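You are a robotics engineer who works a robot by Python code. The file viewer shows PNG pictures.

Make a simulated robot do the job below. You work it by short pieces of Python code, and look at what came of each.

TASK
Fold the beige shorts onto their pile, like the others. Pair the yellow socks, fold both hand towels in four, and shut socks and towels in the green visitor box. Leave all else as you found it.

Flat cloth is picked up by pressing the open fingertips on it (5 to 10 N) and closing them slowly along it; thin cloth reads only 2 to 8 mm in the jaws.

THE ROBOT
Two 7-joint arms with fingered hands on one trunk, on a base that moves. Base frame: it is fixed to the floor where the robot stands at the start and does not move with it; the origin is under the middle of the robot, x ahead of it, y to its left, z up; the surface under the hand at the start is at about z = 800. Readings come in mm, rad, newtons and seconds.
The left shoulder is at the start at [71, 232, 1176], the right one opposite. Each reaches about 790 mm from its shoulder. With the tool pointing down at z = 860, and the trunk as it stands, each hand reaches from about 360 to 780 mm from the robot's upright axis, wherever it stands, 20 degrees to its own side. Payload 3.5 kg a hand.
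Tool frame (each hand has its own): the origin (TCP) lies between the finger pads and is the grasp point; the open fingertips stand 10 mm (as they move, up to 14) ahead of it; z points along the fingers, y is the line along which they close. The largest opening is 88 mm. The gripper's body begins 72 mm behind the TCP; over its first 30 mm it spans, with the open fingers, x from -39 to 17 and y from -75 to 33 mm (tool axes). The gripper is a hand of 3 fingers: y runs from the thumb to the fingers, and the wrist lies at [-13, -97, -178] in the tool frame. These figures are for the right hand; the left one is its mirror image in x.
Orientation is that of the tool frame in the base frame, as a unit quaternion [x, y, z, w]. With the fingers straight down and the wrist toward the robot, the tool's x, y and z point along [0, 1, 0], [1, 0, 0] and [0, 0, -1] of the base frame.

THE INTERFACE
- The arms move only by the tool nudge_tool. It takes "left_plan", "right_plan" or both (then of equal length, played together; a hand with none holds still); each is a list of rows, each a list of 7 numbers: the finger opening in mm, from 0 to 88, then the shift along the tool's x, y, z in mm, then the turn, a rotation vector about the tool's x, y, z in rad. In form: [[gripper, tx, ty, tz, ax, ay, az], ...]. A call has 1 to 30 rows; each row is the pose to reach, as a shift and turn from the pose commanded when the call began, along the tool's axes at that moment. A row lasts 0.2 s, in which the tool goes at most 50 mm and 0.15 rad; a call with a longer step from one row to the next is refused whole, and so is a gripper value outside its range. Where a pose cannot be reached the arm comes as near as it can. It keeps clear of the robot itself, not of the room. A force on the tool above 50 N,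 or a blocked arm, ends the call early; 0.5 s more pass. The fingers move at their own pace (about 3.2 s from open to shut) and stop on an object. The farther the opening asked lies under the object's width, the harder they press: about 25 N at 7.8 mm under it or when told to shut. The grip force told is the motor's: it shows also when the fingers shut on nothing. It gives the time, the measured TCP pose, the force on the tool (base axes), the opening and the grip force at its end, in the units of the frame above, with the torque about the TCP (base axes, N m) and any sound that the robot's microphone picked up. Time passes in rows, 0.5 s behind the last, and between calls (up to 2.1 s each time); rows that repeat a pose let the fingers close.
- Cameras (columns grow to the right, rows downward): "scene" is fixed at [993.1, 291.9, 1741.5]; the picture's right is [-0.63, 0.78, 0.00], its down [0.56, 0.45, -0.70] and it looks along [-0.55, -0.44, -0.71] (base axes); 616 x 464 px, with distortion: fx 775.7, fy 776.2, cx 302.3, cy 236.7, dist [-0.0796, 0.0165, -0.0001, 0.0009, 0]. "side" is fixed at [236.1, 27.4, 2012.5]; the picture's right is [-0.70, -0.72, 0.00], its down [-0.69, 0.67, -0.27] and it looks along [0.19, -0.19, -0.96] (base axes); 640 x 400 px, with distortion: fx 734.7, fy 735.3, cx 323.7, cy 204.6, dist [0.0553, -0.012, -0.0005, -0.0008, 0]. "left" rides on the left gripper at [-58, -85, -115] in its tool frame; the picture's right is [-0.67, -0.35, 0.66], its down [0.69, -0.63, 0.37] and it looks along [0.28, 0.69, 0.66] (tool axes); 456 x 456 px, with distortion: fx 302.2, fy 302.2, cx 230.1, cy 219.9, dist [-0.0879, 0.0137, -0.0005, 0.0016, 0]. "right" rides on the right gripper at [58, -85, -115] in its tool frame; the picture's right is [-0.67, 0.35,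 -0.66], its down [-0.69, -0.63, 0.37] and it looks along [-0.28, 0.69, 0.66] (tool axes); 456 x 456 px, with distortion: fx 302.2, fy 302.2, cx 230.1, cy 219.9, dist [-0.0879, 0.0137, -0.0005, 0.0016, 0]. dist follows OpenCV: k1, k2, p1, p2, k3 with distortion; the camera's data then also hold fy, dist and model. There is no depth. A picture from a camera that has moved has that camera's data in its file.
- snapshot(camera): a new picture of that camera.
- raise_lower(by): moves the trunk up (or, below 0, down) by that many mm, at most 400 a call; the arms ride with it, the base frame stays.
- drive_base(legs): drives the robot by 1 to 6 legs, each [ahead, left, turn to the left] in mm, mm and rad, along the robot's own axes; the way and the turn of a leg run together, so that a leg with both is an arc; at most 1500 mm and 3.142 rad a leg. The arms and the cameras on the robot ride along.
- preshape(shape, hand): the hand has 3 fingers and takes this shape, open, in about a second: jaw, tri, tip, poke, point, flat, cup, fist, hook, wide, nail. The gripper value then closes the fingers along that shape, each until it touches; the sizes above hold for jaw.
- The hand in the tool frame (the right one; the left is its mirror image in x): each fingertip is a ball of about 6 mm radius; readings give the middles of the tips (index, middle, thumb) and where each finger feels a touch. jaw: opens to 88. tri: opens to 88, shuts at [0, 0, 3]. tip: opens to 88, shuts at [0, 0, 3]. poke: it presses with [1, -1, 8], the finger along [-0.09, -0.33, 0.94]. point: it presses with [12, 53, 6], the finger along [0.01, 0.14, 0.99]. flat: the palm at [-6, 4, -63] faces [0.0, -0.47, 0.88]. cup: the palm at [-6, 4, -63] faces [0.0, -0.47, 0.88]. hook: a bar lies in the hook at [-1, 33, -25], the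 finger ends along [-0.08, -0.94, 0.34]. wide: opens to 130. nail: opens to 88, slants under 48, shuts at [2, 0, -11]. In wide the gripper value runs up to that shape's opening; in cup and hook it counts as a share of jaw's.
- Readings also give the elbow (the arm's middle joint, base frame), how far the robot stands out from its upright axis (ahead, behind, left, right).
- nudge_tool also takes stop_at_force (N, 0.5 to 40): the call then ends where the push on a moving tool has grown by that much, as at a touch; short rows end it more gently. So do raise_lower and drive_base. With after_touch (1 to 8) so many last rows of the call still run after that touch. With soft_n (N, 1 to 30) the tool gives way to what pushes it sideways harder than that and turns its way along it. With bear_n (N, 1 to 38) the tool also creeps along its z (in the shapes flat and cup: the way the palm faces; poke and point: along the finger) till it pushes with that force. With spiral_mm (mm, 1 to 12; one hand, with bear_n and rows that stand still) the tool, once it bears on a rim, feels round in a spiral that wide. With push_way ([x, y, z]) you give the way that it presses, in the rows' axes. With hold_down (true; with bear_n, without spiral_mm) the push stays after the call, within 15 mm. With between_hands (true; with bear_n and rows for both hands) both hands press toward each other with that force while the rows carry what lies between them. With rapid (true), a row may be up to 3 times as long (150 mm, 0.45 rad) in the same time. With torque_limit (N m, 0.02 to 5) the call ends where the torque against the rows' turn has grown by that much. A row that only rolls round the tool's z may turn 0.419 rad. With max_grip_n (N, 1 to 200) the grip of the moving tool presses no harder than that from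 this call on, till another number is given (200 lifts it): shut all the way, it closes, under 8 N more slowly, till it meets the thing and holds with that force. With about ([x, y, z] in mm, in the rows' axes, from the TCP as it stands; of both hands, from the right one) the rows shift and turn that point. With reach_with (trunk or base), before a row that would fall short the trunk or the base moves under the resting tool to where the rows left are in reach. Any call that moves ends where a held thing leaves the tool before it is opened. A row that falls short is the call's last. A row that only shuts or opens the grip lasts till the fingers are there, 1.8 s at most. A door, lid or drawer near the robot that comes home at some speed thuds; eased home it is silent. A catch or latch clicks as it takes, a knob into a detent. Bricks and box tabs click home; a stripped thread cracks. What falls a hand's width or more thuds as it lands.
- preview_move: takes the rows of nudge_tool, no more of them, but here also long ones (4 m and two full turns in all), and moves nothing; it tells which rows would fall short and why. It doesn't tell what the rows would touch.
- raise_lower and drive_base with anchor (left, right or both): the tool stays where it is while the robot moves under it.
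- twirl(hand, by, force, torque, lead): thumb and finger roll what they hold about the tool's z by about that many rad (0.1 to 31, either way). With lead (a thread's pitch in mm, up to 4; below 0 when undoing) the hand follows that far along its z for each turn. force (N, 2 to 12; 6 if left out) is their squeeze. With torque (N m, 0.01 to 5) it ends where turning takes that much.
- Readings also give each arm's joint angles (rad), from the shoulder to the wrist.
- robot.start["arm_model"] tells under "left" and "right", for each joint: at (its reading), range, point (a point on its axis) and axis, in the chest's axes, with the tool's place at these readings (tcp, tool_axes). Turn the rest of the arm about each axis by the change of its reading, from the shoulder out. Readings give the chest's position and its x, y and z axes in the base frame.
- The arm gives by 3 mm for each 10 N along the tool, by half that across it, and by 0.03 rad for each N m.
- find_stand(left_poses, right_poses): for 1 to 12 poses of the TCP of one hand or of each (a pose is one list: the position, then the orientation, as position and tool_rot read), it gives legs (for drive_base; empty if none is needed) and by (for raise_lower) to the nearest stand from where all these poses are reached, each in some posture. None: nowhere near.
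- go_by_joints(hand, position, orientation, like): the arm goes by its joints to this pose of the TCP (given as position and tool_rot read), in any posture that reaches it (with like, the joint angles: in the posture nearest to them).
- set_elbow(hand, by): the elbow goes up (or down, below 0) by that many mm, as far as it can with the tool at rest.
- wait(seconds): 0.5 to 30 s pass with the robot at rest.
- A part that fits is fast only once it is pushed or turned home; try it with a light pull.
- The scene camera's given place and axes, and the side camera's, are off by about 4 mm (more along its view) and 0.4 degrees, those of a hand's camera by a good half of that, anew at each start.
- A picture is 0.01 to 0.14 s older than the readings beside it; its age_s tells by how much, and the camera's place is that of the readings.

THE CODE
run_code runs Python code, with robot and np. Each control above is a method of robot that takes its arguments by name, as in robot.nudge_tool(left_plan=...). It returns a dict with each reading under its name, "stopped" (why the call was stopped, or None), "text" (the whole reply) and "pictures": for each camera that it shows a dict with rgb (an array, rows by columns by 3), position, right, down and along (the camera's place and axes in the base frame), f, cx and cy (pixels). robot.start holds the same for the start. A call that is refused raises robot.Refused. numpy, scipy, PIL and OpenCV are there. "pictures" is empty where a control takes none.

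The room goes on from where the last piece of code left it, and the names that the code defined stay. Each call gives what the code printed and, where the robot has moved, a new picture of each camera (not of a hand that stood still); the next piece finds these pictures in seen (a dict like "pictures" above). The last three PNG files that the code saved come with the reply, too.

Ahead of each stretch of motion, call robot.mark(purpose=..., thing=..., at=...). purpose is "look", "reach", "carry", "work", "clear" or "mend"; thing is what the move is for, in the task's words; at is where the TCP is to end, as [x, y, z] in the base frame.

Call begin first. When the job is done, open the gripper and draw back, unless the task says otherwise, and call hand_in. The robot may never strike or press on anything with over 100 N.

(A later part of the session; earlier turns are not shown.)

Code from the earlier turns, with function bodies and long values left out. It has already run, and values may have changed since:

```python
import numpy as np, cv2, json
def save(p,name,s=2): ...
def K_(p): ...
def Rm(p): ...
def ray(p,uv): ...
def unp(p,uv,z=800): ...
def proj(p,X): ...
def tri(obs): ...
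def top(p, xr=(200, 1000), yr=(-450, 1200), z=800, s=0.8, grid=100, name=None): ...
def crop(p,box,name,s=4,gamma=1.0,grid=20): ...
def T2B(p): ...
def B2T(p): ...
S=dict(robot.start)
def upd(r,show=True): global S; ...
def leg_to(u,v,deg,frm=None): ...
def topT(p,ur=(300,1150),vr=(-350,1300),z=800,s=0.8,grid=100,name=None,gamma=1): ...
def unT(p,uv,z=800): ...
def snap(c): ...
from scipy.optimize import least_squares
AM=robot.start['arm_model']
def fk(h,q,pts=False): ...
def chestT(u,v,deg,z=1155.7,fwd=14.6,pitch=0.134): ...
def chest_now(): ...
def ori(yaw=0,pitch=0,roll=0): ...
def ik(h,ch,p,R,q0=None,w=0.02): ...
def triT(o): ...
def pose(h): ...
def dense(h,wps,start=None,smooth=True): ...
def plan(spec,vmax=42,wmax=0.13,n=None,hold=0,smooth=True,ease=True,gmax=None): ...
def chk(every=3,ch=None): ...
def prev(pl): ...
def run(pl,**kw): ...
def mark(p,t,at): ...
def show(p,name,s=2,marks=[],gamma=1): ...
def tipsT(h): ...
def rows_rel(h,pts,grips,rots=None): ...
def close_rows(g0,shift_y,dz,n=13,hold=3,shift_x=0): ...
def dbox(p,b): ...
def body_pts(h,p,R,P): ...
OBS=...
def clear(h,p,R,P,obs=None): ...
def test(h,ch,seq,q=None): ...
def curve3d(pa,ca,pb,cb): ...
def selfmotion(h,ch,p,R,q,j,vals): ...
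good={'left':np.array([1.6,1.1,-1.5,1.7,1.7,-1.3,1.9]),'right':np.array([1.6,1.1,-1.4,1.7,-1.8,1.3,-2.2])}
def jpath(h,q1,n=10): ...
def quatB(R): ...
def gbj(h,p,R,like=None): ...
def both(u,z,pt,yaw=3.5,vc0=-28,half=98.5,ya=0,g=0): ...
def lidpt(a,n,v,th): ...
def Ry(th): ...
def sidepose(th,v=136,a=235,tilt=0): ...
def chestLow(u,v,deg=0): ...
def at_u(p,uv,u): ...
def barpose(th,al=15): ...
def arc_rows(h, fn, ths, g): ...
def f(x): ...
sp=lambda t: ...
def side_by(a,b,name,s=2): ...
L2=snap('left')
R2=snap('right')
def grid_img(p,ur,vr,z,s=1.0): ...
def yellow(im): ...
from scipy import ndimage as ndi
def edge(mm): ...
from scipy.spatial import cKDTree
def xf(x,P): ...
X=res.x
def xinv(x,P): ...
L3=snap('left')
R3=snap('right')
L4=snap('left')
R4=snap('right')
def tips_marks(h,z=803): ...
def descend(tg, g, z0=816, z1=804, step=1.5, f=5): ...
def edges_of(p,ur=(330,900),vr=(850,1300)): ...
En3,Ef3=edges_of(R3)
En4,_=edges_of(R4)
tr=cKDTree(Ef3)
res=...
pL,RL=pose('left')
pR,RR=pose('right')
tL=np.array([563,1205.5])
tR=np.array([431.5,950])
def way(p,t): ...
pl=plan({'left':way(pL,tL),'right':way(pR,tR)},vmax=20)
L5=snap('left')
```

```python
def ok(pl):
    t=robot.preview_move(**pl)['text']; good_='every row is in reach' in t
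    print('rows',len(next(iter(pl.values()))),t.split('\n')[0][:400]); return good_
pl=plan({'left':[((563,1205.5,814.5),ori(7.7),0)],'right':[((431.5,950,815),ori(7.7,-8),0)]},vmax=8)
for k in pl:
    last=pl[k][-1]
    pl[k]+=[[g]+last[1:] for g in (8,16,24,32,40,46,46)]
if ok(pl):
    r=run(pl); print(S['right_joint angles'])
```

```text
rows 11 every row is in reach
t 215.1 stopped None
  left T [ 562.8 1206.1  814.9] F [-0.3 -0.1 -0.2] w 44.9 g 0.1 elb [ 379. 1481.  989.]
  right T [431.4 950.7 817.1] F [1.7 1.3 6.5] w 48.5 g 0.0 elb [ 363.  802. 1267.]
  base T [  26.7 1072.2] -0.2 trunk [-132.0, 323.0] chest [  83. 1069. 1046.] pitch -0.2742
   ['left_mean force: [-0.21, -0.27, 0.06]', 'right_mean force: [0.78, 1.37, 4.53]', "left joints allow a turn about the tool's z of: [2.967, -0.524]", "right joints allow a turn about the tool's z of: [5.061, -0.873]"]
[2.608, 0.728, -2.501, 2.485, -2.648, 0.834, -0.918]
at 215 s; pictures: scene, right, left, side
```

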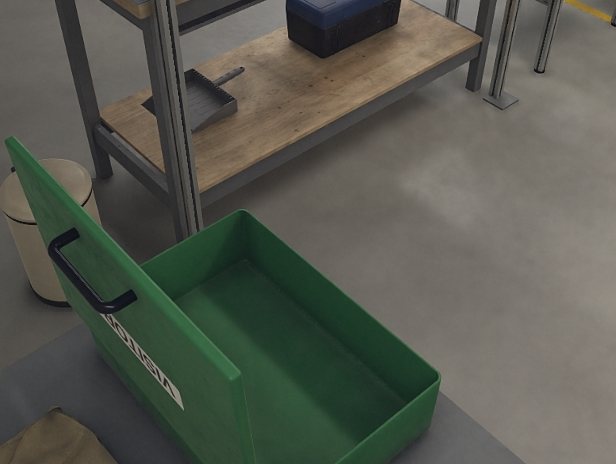

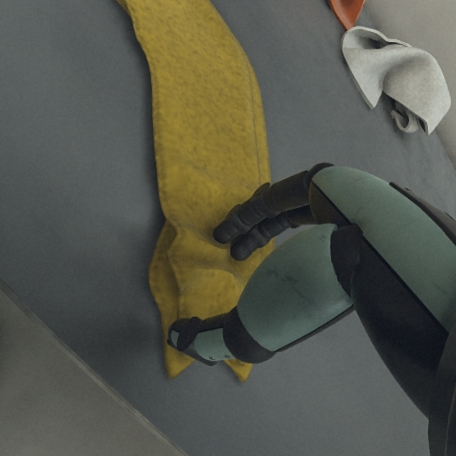

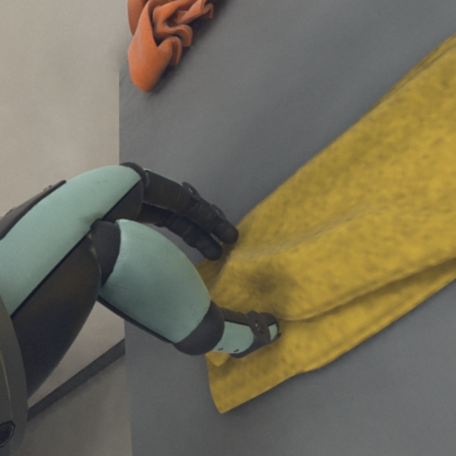

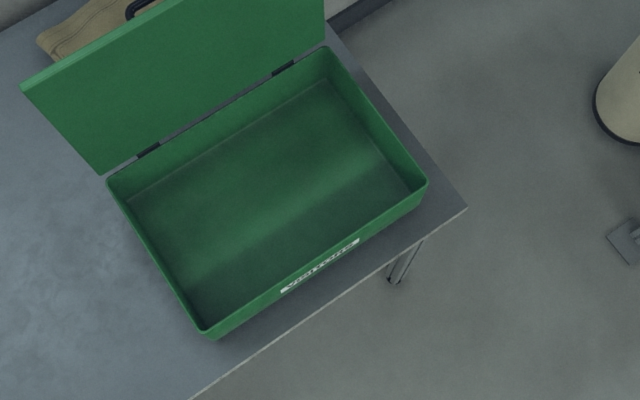

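```python
crop(L4,(105,0,375,245),'a.png',4,0.8); crop(L3,(240,30,390,170),'b.png',7,0.8); crop(R3,(55,0,195,125),'c.png',7,0.8)
```

```text
at 215 s; pictures: a.png, b.png, c.png
```

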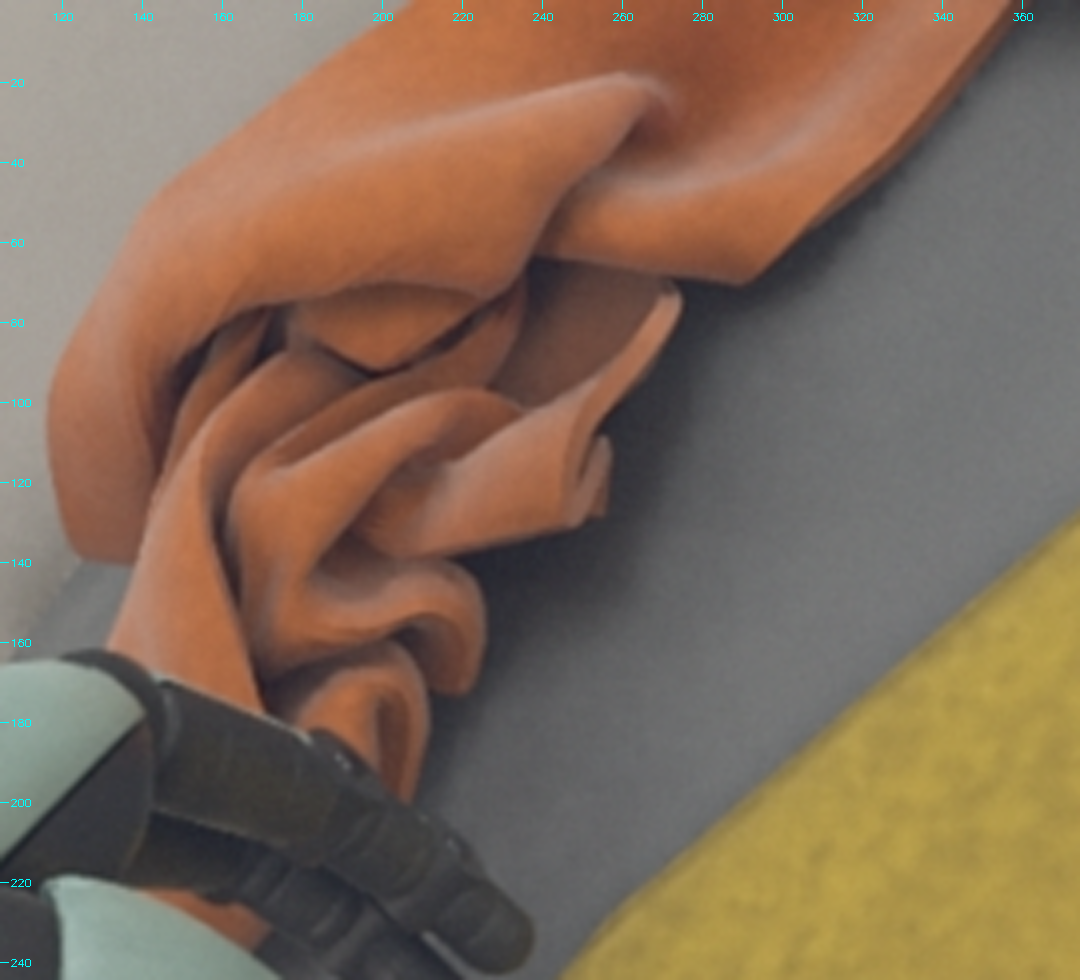

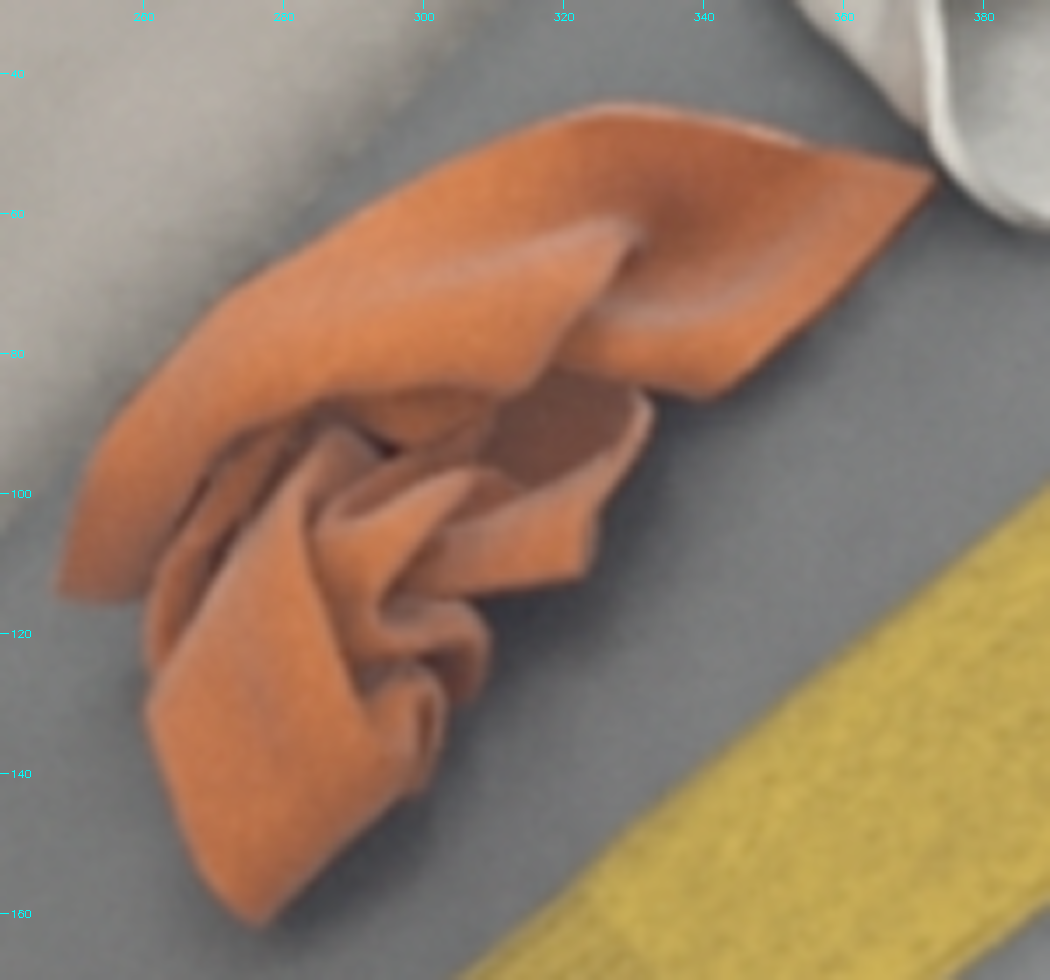

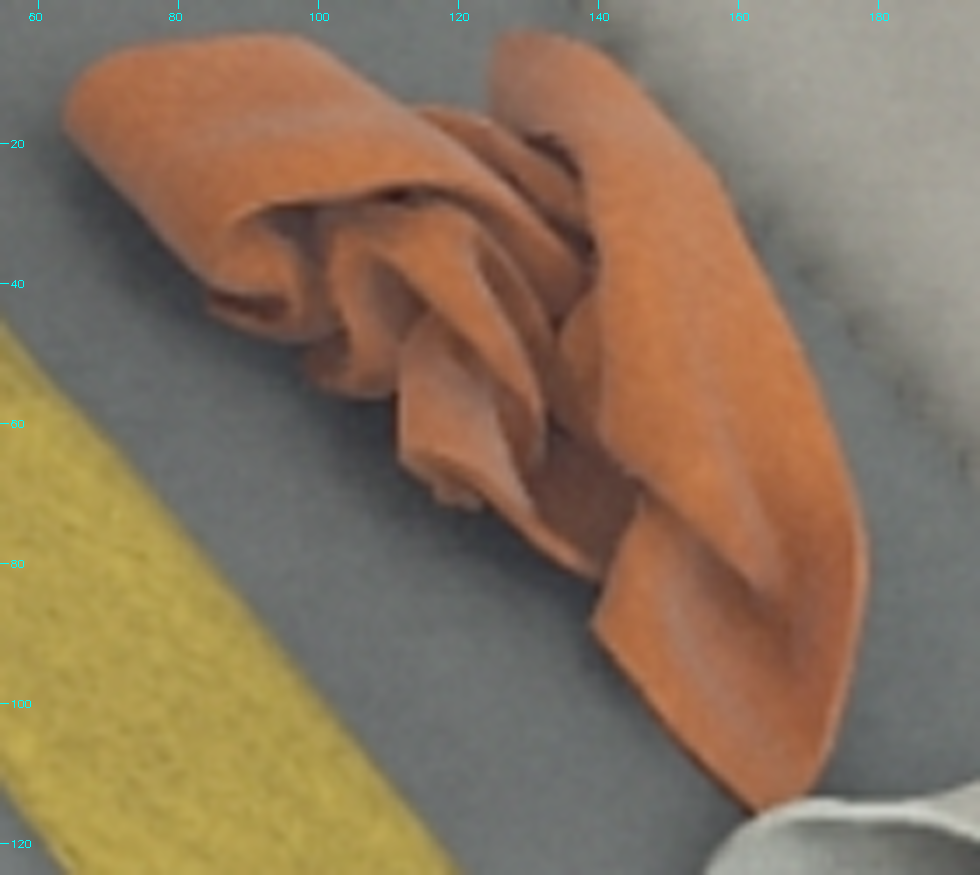

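```python
print('O P1',triT([(L3,(373,55)),(L2,(285.5,101)),(R4,(260,61))]))
print('O P1 on table',unT(L3,(373,55),806),unT(L2,(285.5,101),806))
print('O bend',triT([(L3,(341,86)),(L4,(291,69.5)),(R3,(139.5,88.5)),(L2,(261,126.5)),(R2,(113,19))]))
print('O P2',triT([(L3,(248.5,114.5)),(L4,(123,139)),(L2,(190.5,146.5))]))
print('O top',triT([(L3,(326,44.5)),(R3,(178,78)),(L2,(250,91.5))]))
print('O pleat tip',triT([(L3,(330,62)),(L4,(264,19)),(R3,(165,83)),(L2,(252,105))]))
crop(R3,(140,100,260,205),'a.png',8); crop(R4,(240,45,405,185),'b.png',6); crop(L5,(120,0,225,105),'c.png',8,0.8)
```

```text
O P1 (array([ 901.3, 1020.7,  807.8]), [1.6, 1.5, 3.0])
O P1 on table [ 904.64632988 1018.05196363  806.        ] [ 905.41009863 1019.23674914  806.        ]
O bend (array([ 889.4, 1091.3,  814.6]), [3.3, 1.4, 2.5, 4.2, 3.4])
O P2 (array([ 997.6, 1237.1,  843.1]), [0.8, 1.6, 2.2])
O top (array([ 943.7, 1059.7,  858.3]), [3.4, 3.4, 4.3])
O pleat tip (array([ 938.7, 1073.2,  832.7]), [1.0, 1.5, 3.5, 3.2])
at 215 s; pictures: a.png, b.png, c.png
```

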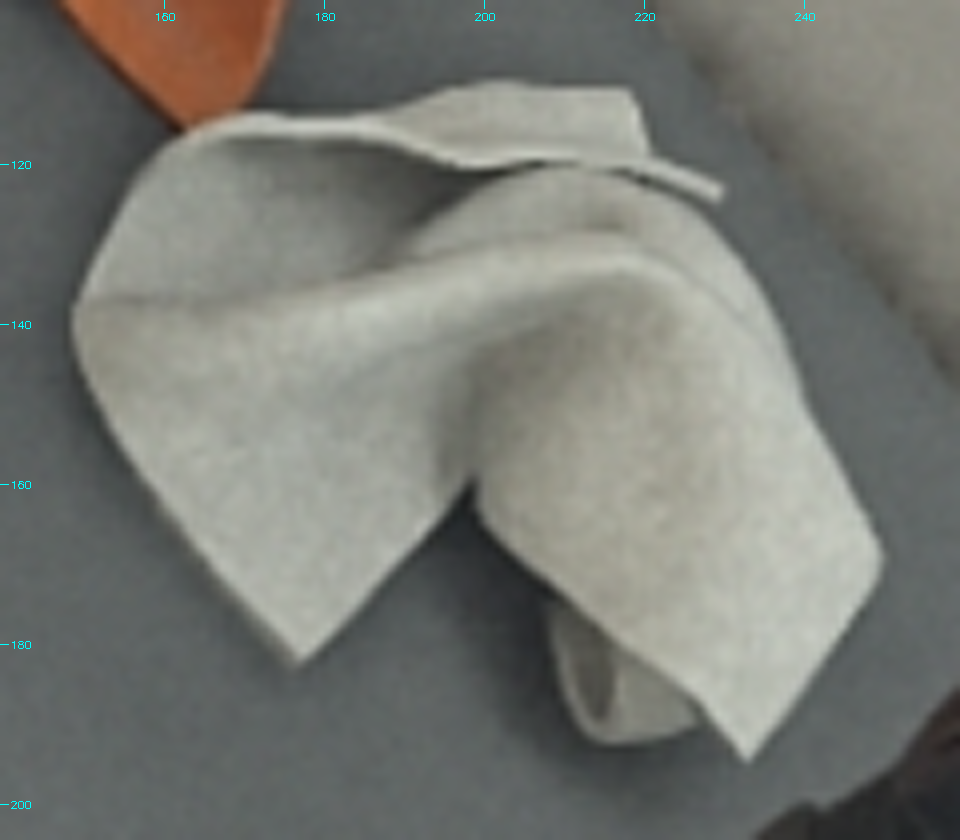

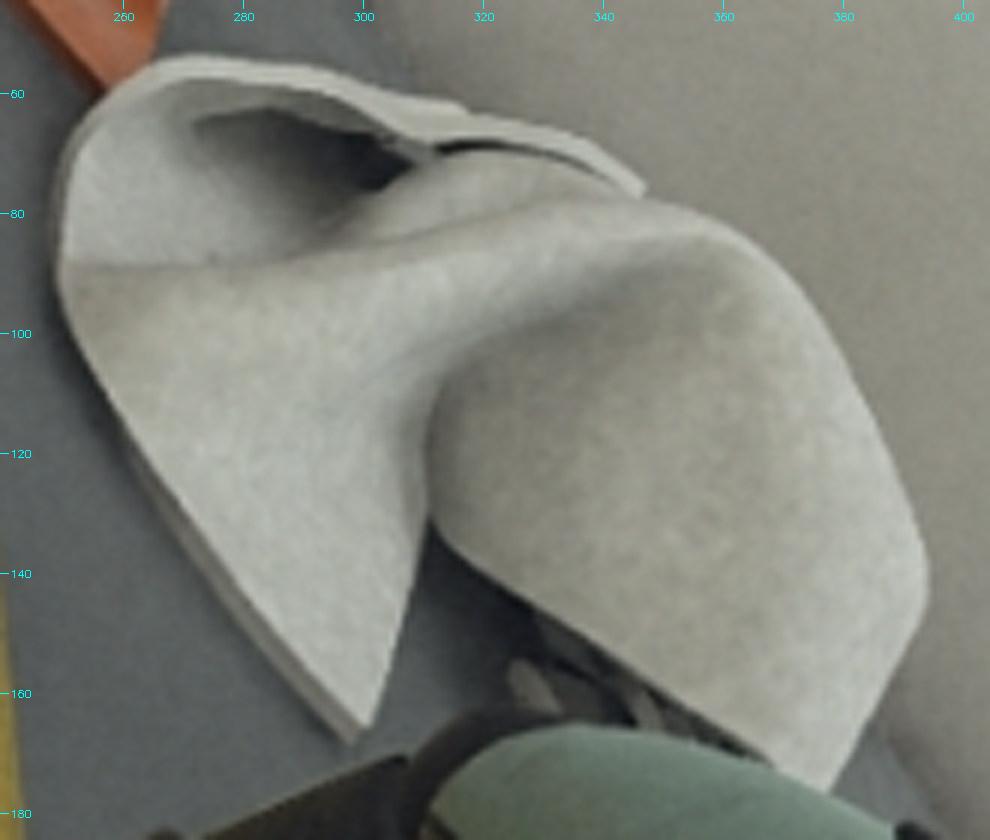

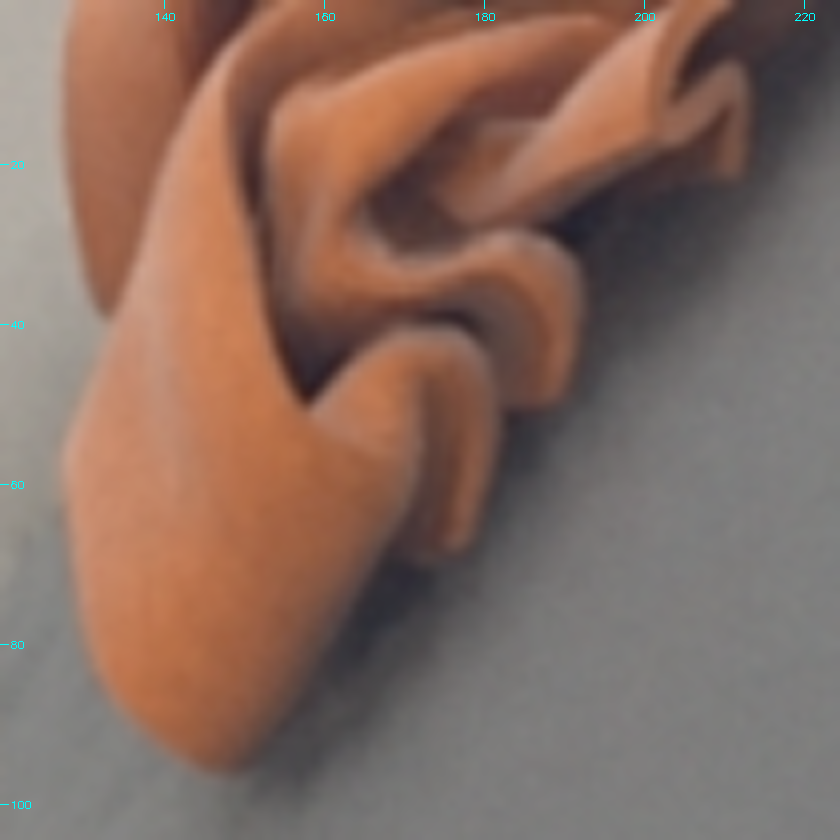

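```python
print(np.array(AM['right']['range']).round(2).tolist()); print(np.array(AM['left']['range']).round(2).tolist())
# sock axis directions from the near-sock outline
leg=np.array([[524,1247],[529,1100]]); 
fo=xinv(X,[[700,1050],[590,988]]); d1=leg[1]-leg[0]; d2=fo[1]-fo[0]
print(np.degrees(np.arctan2(d1[1],d1[0])),np.degrees(np.arctan2(d2[1],d2[0])))
ch=chest_now()
for yaw in (50,57,64):
    test('right',ch,[((480,960,900),ori(20)),((540,1020,900),ori(yaw)),((560,1043,812),ori(yaw)),((540,950,1100),ori(26))],good['right'])
pR,RR=pose('right'); pL,RL=pose('left')
pl=plan({'right':[(pR+[5,0,45],RR,50),((500,985,905),ori(35),60),((556,1040,840),ori(63),60)],'left':[(pL+[0,0,45],RL,50),((560,1235,940),ori(4),60),((555,1270,1030),ori(0),60)]})
ok(pl); chk(3)
```

```text
[[-1.15, 2.97], [-0.4, 2.57], [-2.57, 2.57], [0.03, 2.51], [-2.86, 2.86], [-2.86, 2.86], [-3.0, 3.0]]
[[-1.15, 2.97], [-0.4, 2.57], [-2.57, 2.57], [0.03, 2.51], [-2.86, 2.86], [-2.86, 2.86], [-3.0, 3.0]]
-88.05191499348506 -142.78585239996397
right (480, 960, 900) err 0.0 0.0 [ 1.84  1.26 -1.4   2.42 -2.47  1.43 -2.18] el [ 357.  634. 1124.] wr [ 393.  915. 1078.] {}
right (540, 1020, 900) err 0.0 0.0 [ 1.77  1.09 -1.32  2.03 -2.08  1.08 -2.85] el [ 391.  668. 1097.] wr [ 487.  938. 1078.] {}
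right (560, 1043, 812) err 0.0 0.0 [ 1.63  0.92 -1.39  1.89 -2.26  0.97 -2.78] el [ 411.  695. 1042.] wr [507. 961. 990.] {'table': (47, 'hand2')}
right (540, 950, 1100) err 0.0 0.0 [ 2.16  1.27 -1.19  1.91 -1.94  1.61 -2.87] el [ 339.  649. 1192.] wr [ 458.  896. 1278.] {}
right (480, 960, 900) err 0.0 0.0 [ 1.84  1.26 -1.4   2.42 -2.47  1.43 -2.18] el [ 357.  634. 1124.] wr [ 393.  915. 1078.] {}
right (540, 1020, 900) err 0.0 0.0 [ 1.95  1.11 -1.56  2.   -1.83  0.85 -2.97] el [ 386.  674. 1135.] wr [ 498.  932. 1078.] {}
right (560, 1043, 812) err 0.0 0.0 [ 1.79  0.94 -1.61  1.86 -2.02  0.74 -2.86] el [ 414.  703. 1082.] wr [518. 955. 990.] {'table': (47, 'hand2')}
right (540, 950, 1100) err 0.0 0.0 [ 2.35  1.3  -1.46  1.91 -1.79  1.44 -2.83] el [ 319.  651. 1220.] wr [ 458.  896. 1278.] {}
right (480, 960, 900) err 0.0 0.0 [ 1.84  1.26 -1.4   2.42 -2.47  1.43 -2.18] el [ 357.  634. 1124.] wr [ 393.  915. 1078.] {}
right (540, 1020, 900) err 5.3 0.06 [ 2.29  1.06 -2.    2.01 -1.57  0.49 -2.97] el [ 374.  703. 1202.] wr [ 494.  931. 1074.] {}
right (560, 1043, 812) err 0.8 0.01 [ 2.12  0.86 -2.05  1.82 -1.57  0.33 -2.97] el [ 414.  744. 1154.] wr [526. 951. 989.] {'table': (47, 'hand2')}
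right (540, 950, 1100) err 0.0 0.0 [ 2.8   1.25 -2.06  1.9  -1.46  1.1  -2.81] el [ 275.  675. 1282.] wr [ 458.  896. 1278.] {}
rows 11 every row is in reach
right 0 [432. 951. 829.] err 0.0 [ 2.65  0.74 -2.52  2.48 -2.6   0.79 -0.94] el [ 355.  801. 1276.] wr [ 361.  928. 1018.]
right 3 [462. 962. 892.] err 0.0 [ 2.81  0.9  -2.54  2.41 -2.34  0.56 -1.36] el [ 311.  761. 1304.] wr [ 388.  918. 1076.]
right 6 [514. 996. 901.] err 0.0 [ 2.74  0.86 -2.54  2.18 -2.27  0.2  -1.61] el [ 330.  772. 1292.] wr [ 450.  922. 1079.]
right 9 [ 553. 1036.  847.] err 0.0 [ 2.51  0.68 -2.5   1.88 -2.32 -0.12 -1.68] el [ 384.  812. 1243.] wr [ 517.  945. 1025.]
right 10 [ 556. 1040.  840.] err 0.0 [ 2.48  0.66 -2.49  1.84 -2.33 -0.15 -1.69] el [ 390.  816. 1235.] wr [ 523.  948. 1018.]
left 0 [ 563. 1206.  826.] err 0.0 [ 1.36  0.99 -1.07  2.11  1.38 -1.92  2.12] el [ 383. 1481.  993.] wr [ 465. 1206. 1004.]
left 3 [ 562. 1216.  902.] err 0.0 [ 1.5   1.08 -0.99  2.14  1.62 -1.98  2.08] el [ 382. 1491. 1041.] wr [ 464. 1218. 1079.]
left 6 [ 559. 1243.  960.] err 0.0 [ 1.57  1.2  -0.89  2.13  1.79 -1.97  1.93] el [ 362. 1512. 1073.] wr [ 462. 1250. 1138.]
left 9 [ 555. 1268. 1024.] err 0.0 [ 1.65  1.3  -0.8   2.07  1.97 -2.    1.78] el [ 344. 1524. 1103.] wr [ 458. 1280. 1202.]
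left 10 [ 555. 1270. 1030.] err 0.0 [ 1.66  1.31 -0.79  2.06  1.99 -2.01  1.77] el [ 343. 1525. 1106.] wr [ 458. 1283. 1208.]
at 215 s; pictures: scene, side
```

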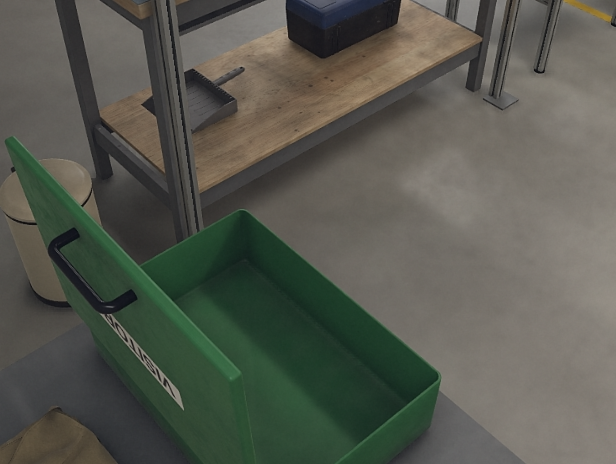

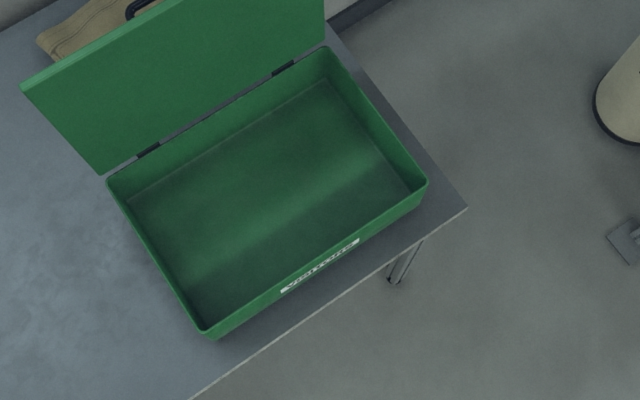

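```python
mark('reach','paired yellow socks (heel)',(556,1040,840))
r=run(pl); print(S['right_joint angles'])
R6=snap('right'); L6=snap('left')
show(R6,'r.png',2,tips_marks('right',806)); topT(R6,(330,830),(850,1350),806,1.6,50,'tr.png')
```

```text
t 218.8 stopped None
  left T [ 555.1 1269.7 1030.3] F [-0.4  0.1  0.4] w 57.3 g 0.0 elb [ 339. 1525. 1111.]
  right T [ 555.9 1038.7  836.2] F [-0.5  0.3  2.2] w 60.1 g 0.2 elb [ 384.  831. 1243.]
  base T [  26.6 1072.2] -0.2 trunk [-132.0, 323.0] chest [  84. 1069. 1047.] pitch -0.2735
   ["left joints allow a turn about the tool's z of: [1.745, -1.571]", "right joints allow a turn about the tool's z of: [6.283, -2.618]"]
[2.517, 0.609, -2.555, 1.845, -2.026, -0.206, -1.913]
at 219 s; pictures: scene, right, left, side, r.png, tr.png
```

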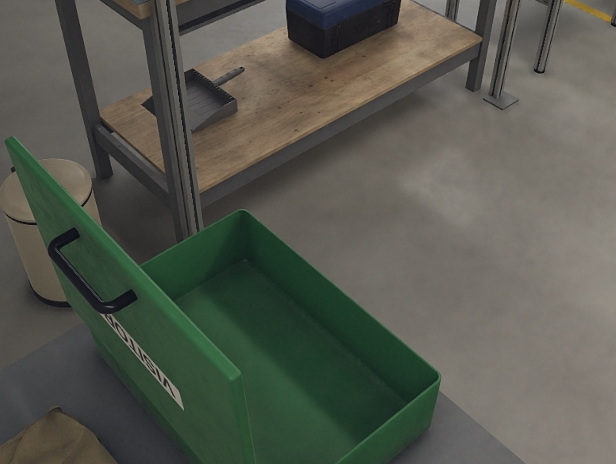

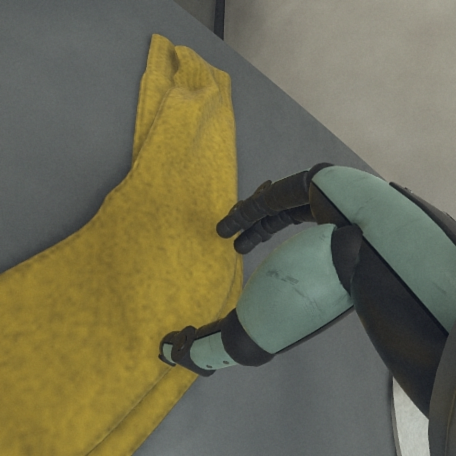

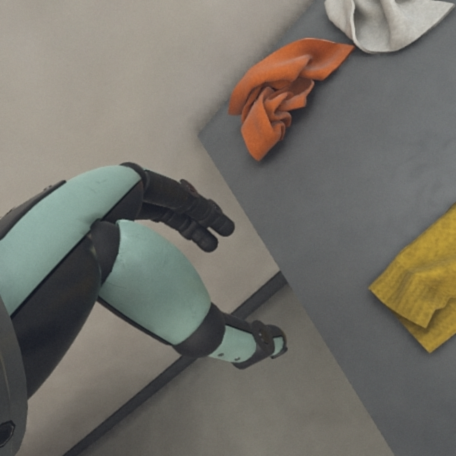

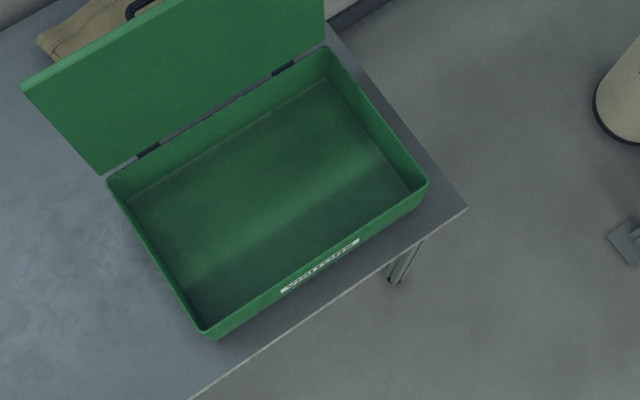

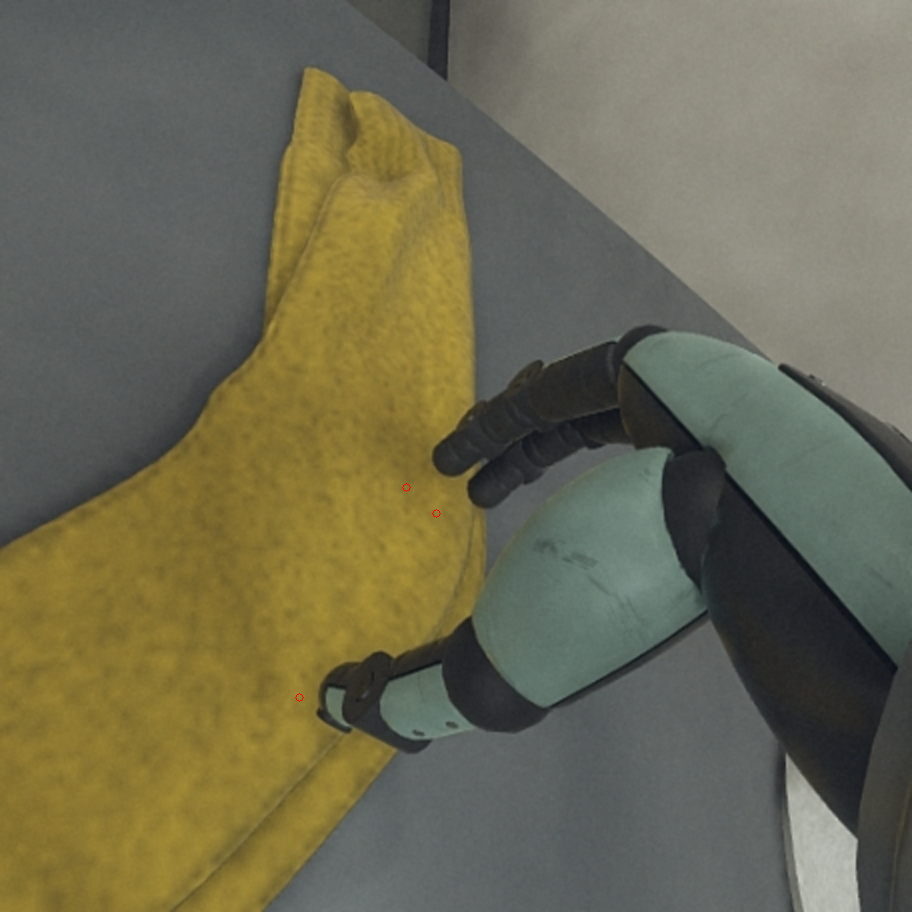

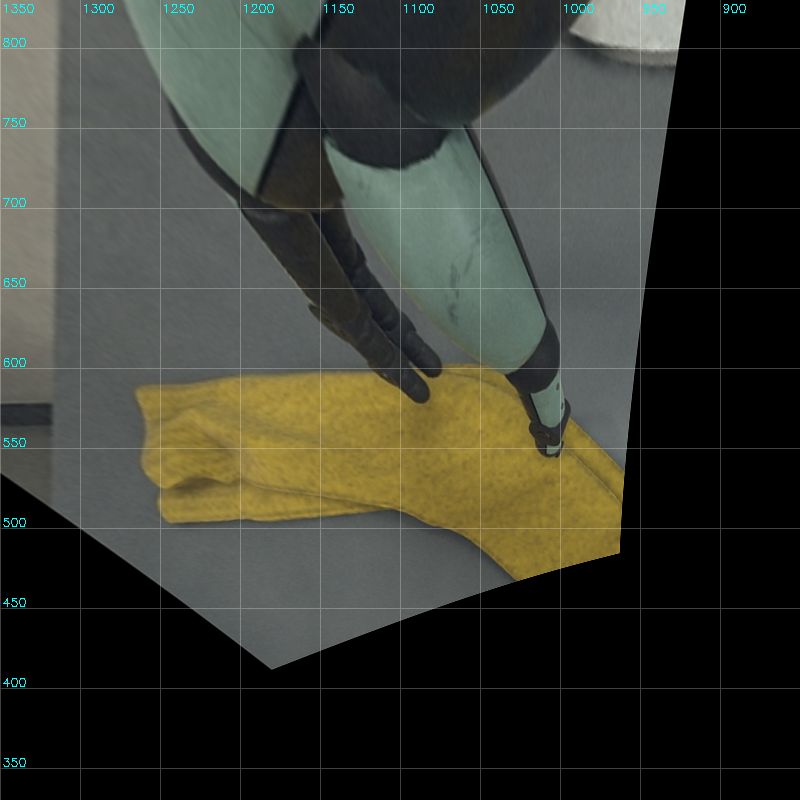

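```python
def descend(tg,g,z0=816,dz=12,step=1.5,f=5):
    pl={}
    for h,t in tg.items():
        p,_=pose(h); zz0=z0[h] if isinstance(z0,dict) else z0
        pts=[p+(np.array([*t,zz0])-p)*k for k in (0.35,0.7,1.0)]
        pts+=[np.array([*t,zz0-step*i]) for i in range(1,int(round(dz/step))+1)]
        pl[h+'_plan']=rows_rel(h,pts,[g]*len(pts))
    return run(pl,stop_at_force=f)
mark('work','paired yellow socks (pinch the heel)',(546,1046,814))
r=descend({'right':(546,1046)},60,z0=819)
if r['stopped'] and pose('right')[0][2]<817.5:
    r=run({'right_plan':close_rows(60,0,1.8,n=12)}); print(S['right_fingertips'])
```

```text
t 221.4 stopped stopped in row 10 (right hand): the force on the tool changed by as much as was asked; the commanded pose now lies on the row's line, as far along as the tool got
  left T [ 555.1 1269.7 1030.2] F [-0.3  0.4  0.6] w 57.3 g 0.0 elb [ 339. 1525. 1110.]
  right T [ 546.6 1045.6  813.7] F [-0.7  1.   4.6] w 60.6 g 0.1 elb [ 400.  810. 1217.]
  base T [  26.6 1072.2] -0.2 trunk [-133.0, 322.0] chest [  84. 1069. 1047.] pitch -0.2733
   ["right joints allow a turn about the tool's z of: [6.283, -2.618]", "stopped in row 10 (right hand): the force on the tool changed by as much as was asked; the commanded pose now lies on the row's line, as far along as the tool got"]
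t 226.8 stopped None
  left T [ 555.1 1269.5 1030.2] F [-0.2  0.4  0.6] w 57.3 g 0.1 elb [ 339. 1525. 1110.]
  right T [ 546.4 1045.8  812.9] F [-1.2 -0.1  4. ] w 8.6 g 24.8 elb [ 400.  810. 1217.]
  base T [  26.6 1072.1] -0.2 trunk [-133.0, 322.0] chest [  84. 1069. 1047.] pitch -0.2733
   ['left_mean force: [-0.24, 0.36, 0.57]', 'right_mean force: [-1.69, 1.17, 4.2]', "right joints allow a turn about the tool's z of: [6.283, -2.618]"]
[[7.1, 8.9, 2.7], [-7.6, 9.3, 3.1], [3.9, -6.3, 0.5]]
at 227 s; pictures: scene, right, side
```

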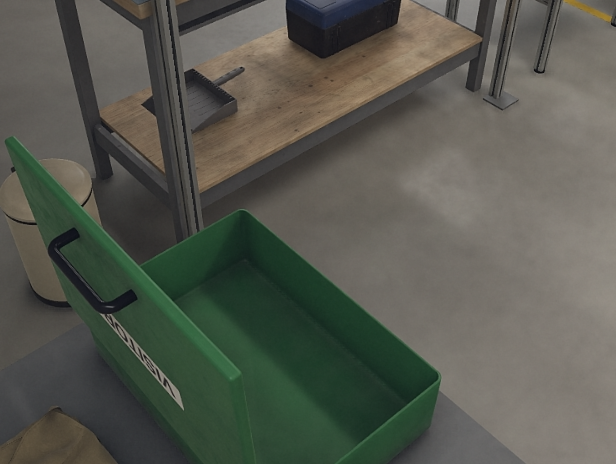

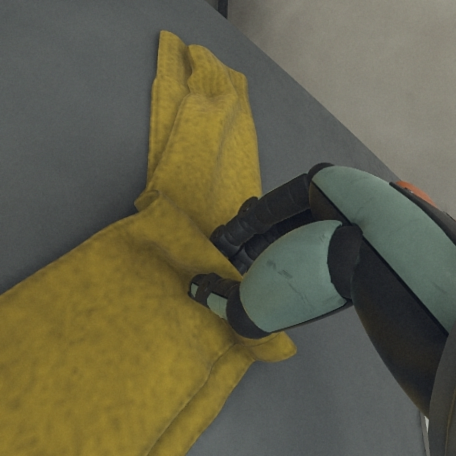

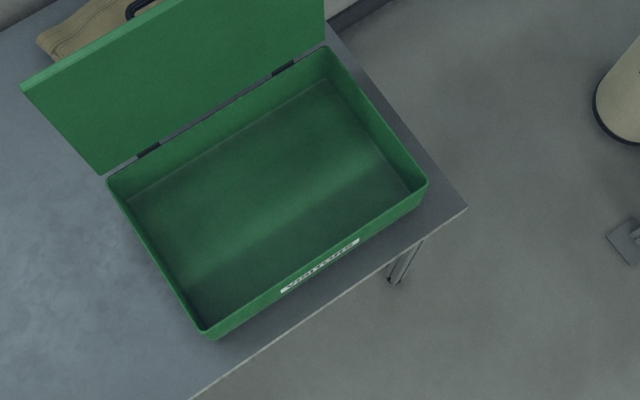

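```python
pR,RR=pose('right')
pl=plan({'right':[(pR+[0,0,90],RR,0),((548,1020,1010),ori(55),0),((560,860,1150),ori(26,0),0)]},vmax=32)
if ok(pl):
    chk(3)
    mark('carry','paired yellow socks',(560,860,1150))
    r=run(pl); print(S['right_joint angles'])
```

```text
rows 15 right hand would fall short: row 7, 8, 9, 10, 11, 12, 13, 14, 15 (row 7: joint 3, 5 at its end (1 is at the shoulder); short by 32.0 mm and 0.052 rad; another posture of the arm reaches the last pose; with reach_with the robot looks for a place from which the rows are in reach)
at 227 s; pictures: scene, side
```

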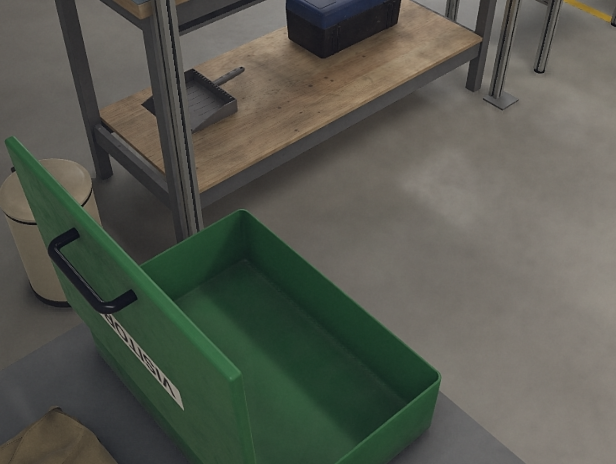

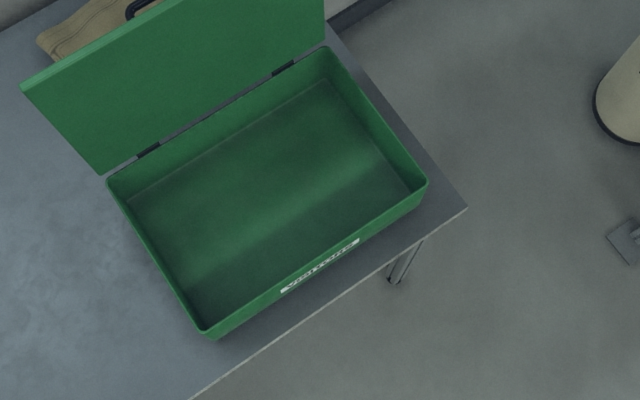

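```python
print(S['right_joint angles'])
cands={
 'a':[(pR+[0,0,60],ori(58),0),((548,1035,960),ori(40),0),((552,980,1060),ori(28),0),((560,860,1150),ori(26,0),0)],
 'b':[(pR+[0,0,60],ori(50),0),((548,1040,960),ori(26),0),((552,980,1060),ori(20),0),((560,860,1150),ori(20,0),0)],
 'c':[(pR+[0,0,90],RR,0),((548,1040,1000),ori(63,12),0),((552,980,1080),ori(40,12),0),((560,860,1150),ori(26,10),0)],
 'd':[(pR+[0,0,90],ori(60,8),0),((548,1040,1000),ori(45,15),0),((552,980,1080),ori(30,15),0),((560,860,1150),ori(26,10),0)],
 'e':[(pR+[0,0,200],RR,0)],
}
for k,w in cands.items():
    pl=plan({'right':w},vmax=32); print(k,end=' '); 
    if ok(pl): chk(3)
```

```text
[2.4, 0.667, -2.428, 1.868, -2.054, -0.044, -2.047]
a rows 15 right hand would fall short: row 5, 6, 7, 8, 9, 10, 11, 12, 13, 14, 15 (row 5: joint 3, 5 at its end (1 is at the shoulder); short by 20.0 mm and 0.07 rad; another posture of the arm reaches the last pose; with reach_with the robot looks for a place from which the rows are in reach)
b rows 16 right hand would fall short: row 16 (row 16: joint 7 at its end (1 is at the shoulder); short by 10.0 mm and 0.017 rad; another posture of the arm reaches the last pose; with reach_with the robot looks for a place from which the rows are in reach)
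c rows 16 right hand would fall short: row 9, 10, 11, 12, 13, 14, 15, 16 (row 9: joint 1, 3, 5 at its end (1 is at the shoulder); short by 17.0 mm and 0.07 rad; another posture of the arm reaches the last pose; with reach_with the robot looks for a place from which the rows are in reach)
d rows 16 right hand would fall short: row 16 (row 16: joint 7 at its end (1 is at the shoulder); short by 8.0 mm and 0.0 rad; another posture of the arm reaches the last pose; with reach_with the robot looks for a place from which the rows are in reach)
e rows 9 every row is in reach
right 0 [ 546. 1046.  820.] err 0.0 [ 2.43  0.65 -2.46  1.86 -2.04 -0.09 -2.02] el [ 399.  818. 1223.] wr [515. 954. 999.]
right 3 [ 546. 1046.  899.] err 0.0 [ 2.66  0.67 -2.54  1.87 -2.57 -0.26 -1.29] el [ 357.  823. 1278.] wr [ 515.  954. 1077.]
right 6 [ 546. 1046.  984.] err 0.5 [ 2.82  0.74 -2.54  1.81 -2.83 -0.49 -0.84] el [ 317.  811. 1312.] wr [ 516.  954. 1162.]
right 7 [ 546. 1046. 1006.] err 1.3 [ 2.86  0.75 -2.54  1.78 -2.83 -0.56 -0.78] el [ 309.  809. 1318.] wr [ 517.  954. 1183.]
right 8 [ 546. 1046. 1013.] err 1.4 [ 2.87  0.75 -2.54  1.77 -2.83 -0.58 -0.76] el [ 306.  808. 1320.] wr [ 518.  954. 1191.]
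at 227 s; pictures: scene, side
```

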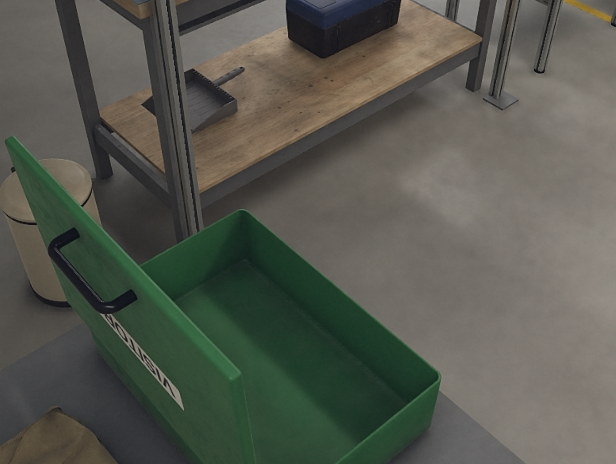

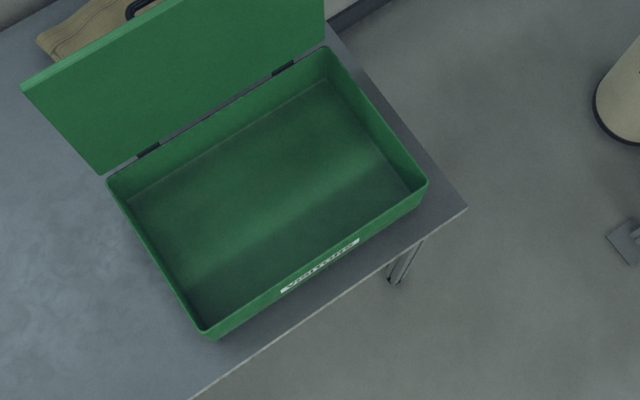

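```python
pl=plan({'right':[(pR+[0,0,60],ori(50),0),((548,1040,960),ori(26),0),((540,1010,1060),ori(20),0),((520,970,1130),ori(20,0),0)]},vmax=32)
if ok(pl):
    mark('carry','paired yellow socks',(520,970,1130))
    r=run(pl); print(S['right_joint angles'])
    OBS['lid']=(np.array([705,-268,920.]),np.array([780,155,1215.]))
    for b in [(0,170),(40,170),(0,120)]:
        print(b); test('right',chestLow(*b),[((455,95,1130),ori(22),),((455,95,985),ori(26,0)),((630,95,825),ori(26,-15))])
```

```text
rows 13 every row is in reach
t 230.0 stopped None
  left T [ 555.4 1269.2 1030.1] F [-0.7 -0.2  0.5] w 57.3 g 0.1 elb [ 340. 1524. 1110.]
  right T [ 519.9  969.1 1128.4] F [0.3 1.3 0.6] w 4.5 g 24.9 elb [ 288.  675. 1274.]
  base T [  26.6 1072.2] -0.2 trunk [-133.0, 322.0] chest [  84. 1069. 1047.] pitch -0.2729
   ["right joints allow a turn about the tool's z of: [2.443, -0.175]"]
[2.69, 1.239, -1.752, 1.908, -1.66, 1.388, -2.667]
(0, 170)
right (455, 95, 1130) err 0.0 0.0 [ 2.72  1.22 -1.72  1.99 -1.65  1.39 -2.59] el [ 257. -216. 1282.] wr [ 370.   47. 1308.] {}
right (455, 95, 985) err 0.0 0.0 [ 2.44  1.23 -1.77  2.29 -2.    1.12 -2.21] el [ 300. -227. 1234.] wr [ 373.   41. 1163.] {'box': (41, 'hand0')}
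right (630, 95, 825) err 0.0 0.0 [ 1.96  0.76 -1.77  1.35 -1.74  1.03 -2.86] el [ 404. -135. 1111.] wr [ 593.   63. 1022.] {'box': (-28, 'hand3'), 'handle': (53, 'fore0.6'), 'table': (51, 'hand2'), 'lid': (24, 'hand3')}
(40, 170)
right (455, 95, 1130) err 0.0 0.0 [ 2.78  1.27 -1.69  2.11 -1.63  1.43 -2.51] el [ 281. -226. 1285.] wr [ 370.   47. 1308.] {}
right (455, 95, 985) err 0.0 0.0 [ 2.49  1.25 -1.75  2.42 -2.03  1.17 -2.11] el [ 329. -232. 1241.] wr [ 373.   41. 1163.] {'box': (41, 'hand0')}
right (630, 95, 825) err 0.0 0.0 [ 2.    0.84 -1.82  1.57 -1.82  1.   -2.67] el [ 435. -153. 1128.] wr [ 593.   63. 1022.] {'box': (-28, 'hand3'), 'handle': (66, 'fore0.6'), 'table': (51, 'hand2'), 'lid': (24, 'hand3')}
(0, 120)
right (455, 95, 1130) err 0.0 0.0 [ 2.72  1.07 -1.69  1.92 -1.65  1.38 -2.49] el [ 275. -224. 1296.] wr [ 370.   47. 1308.] {}
right (455, 95, 985) err 0.0 0.0 [ 2.45  1.05 -1.74  2.21 -2.02  1.14 -2.11] el [ 325. -230. 1245.] wr [ 373.   41. 1163.] {'box': (41, 'hand0')}
right (630, 95, 825) err 0.0 0.0 [ 1.97  0.63 -1.75  1.25 -1.76  1.07 -2.82] el [ 412. -145. 1105.] wr [ 593.   63. 1022.] {'box': (-28, 'hand3'), 'handle': (53, 'fore0.4'), 'table': (51, 'hand2'), 'lid': (24, 'hand3')}
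at 230 s; pictures: scene, right, side
```

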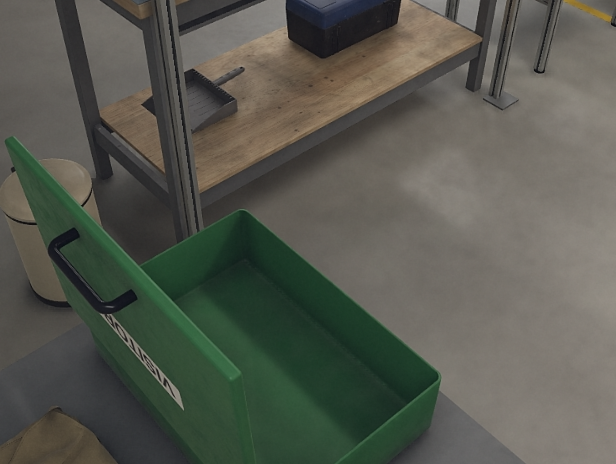

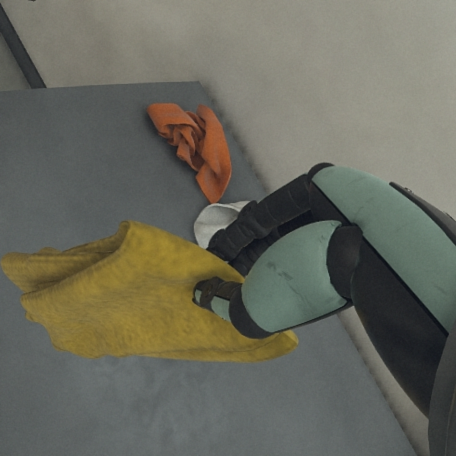

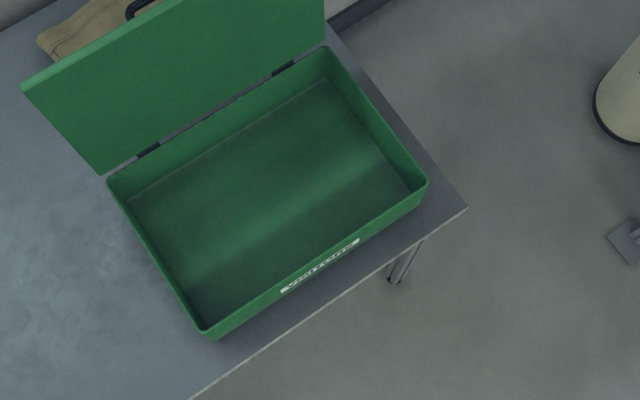

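```python
mark('carry','paired yellow socks to the green visitor box',(505,100,1128))
r=upd(robot.drive_base(legs=[leg_to(15,215,0)]))
sc=snap('scene'); sd=snap('side'); Rr=snap('right')
crop(sc,(280,180,560,464),'a.png',3,0.8); crop(sd,(40,150,330,400),'b.png',3,0.8)
```

```text
t 248.1 stopped None
  left T [ 546.   421.6 1030.4] F [ 0.3 -1.1  0.2] w 57.3 g 0.1 elb [ 328.  676. 1110.]
  right T [ 513.2  121.3 1128.3] F [0.  0.4 1.3] w 4.4 g 25.0 elb [ 284. -174. 1274.]
  base T [ 21.3 220.2] 0.5 trunk [-133.0, 322.0] chest [  76.  217. 1047.] pitch -0.2727
at 249 s; pictures: scene, right, left, side, a.png, b.png
```

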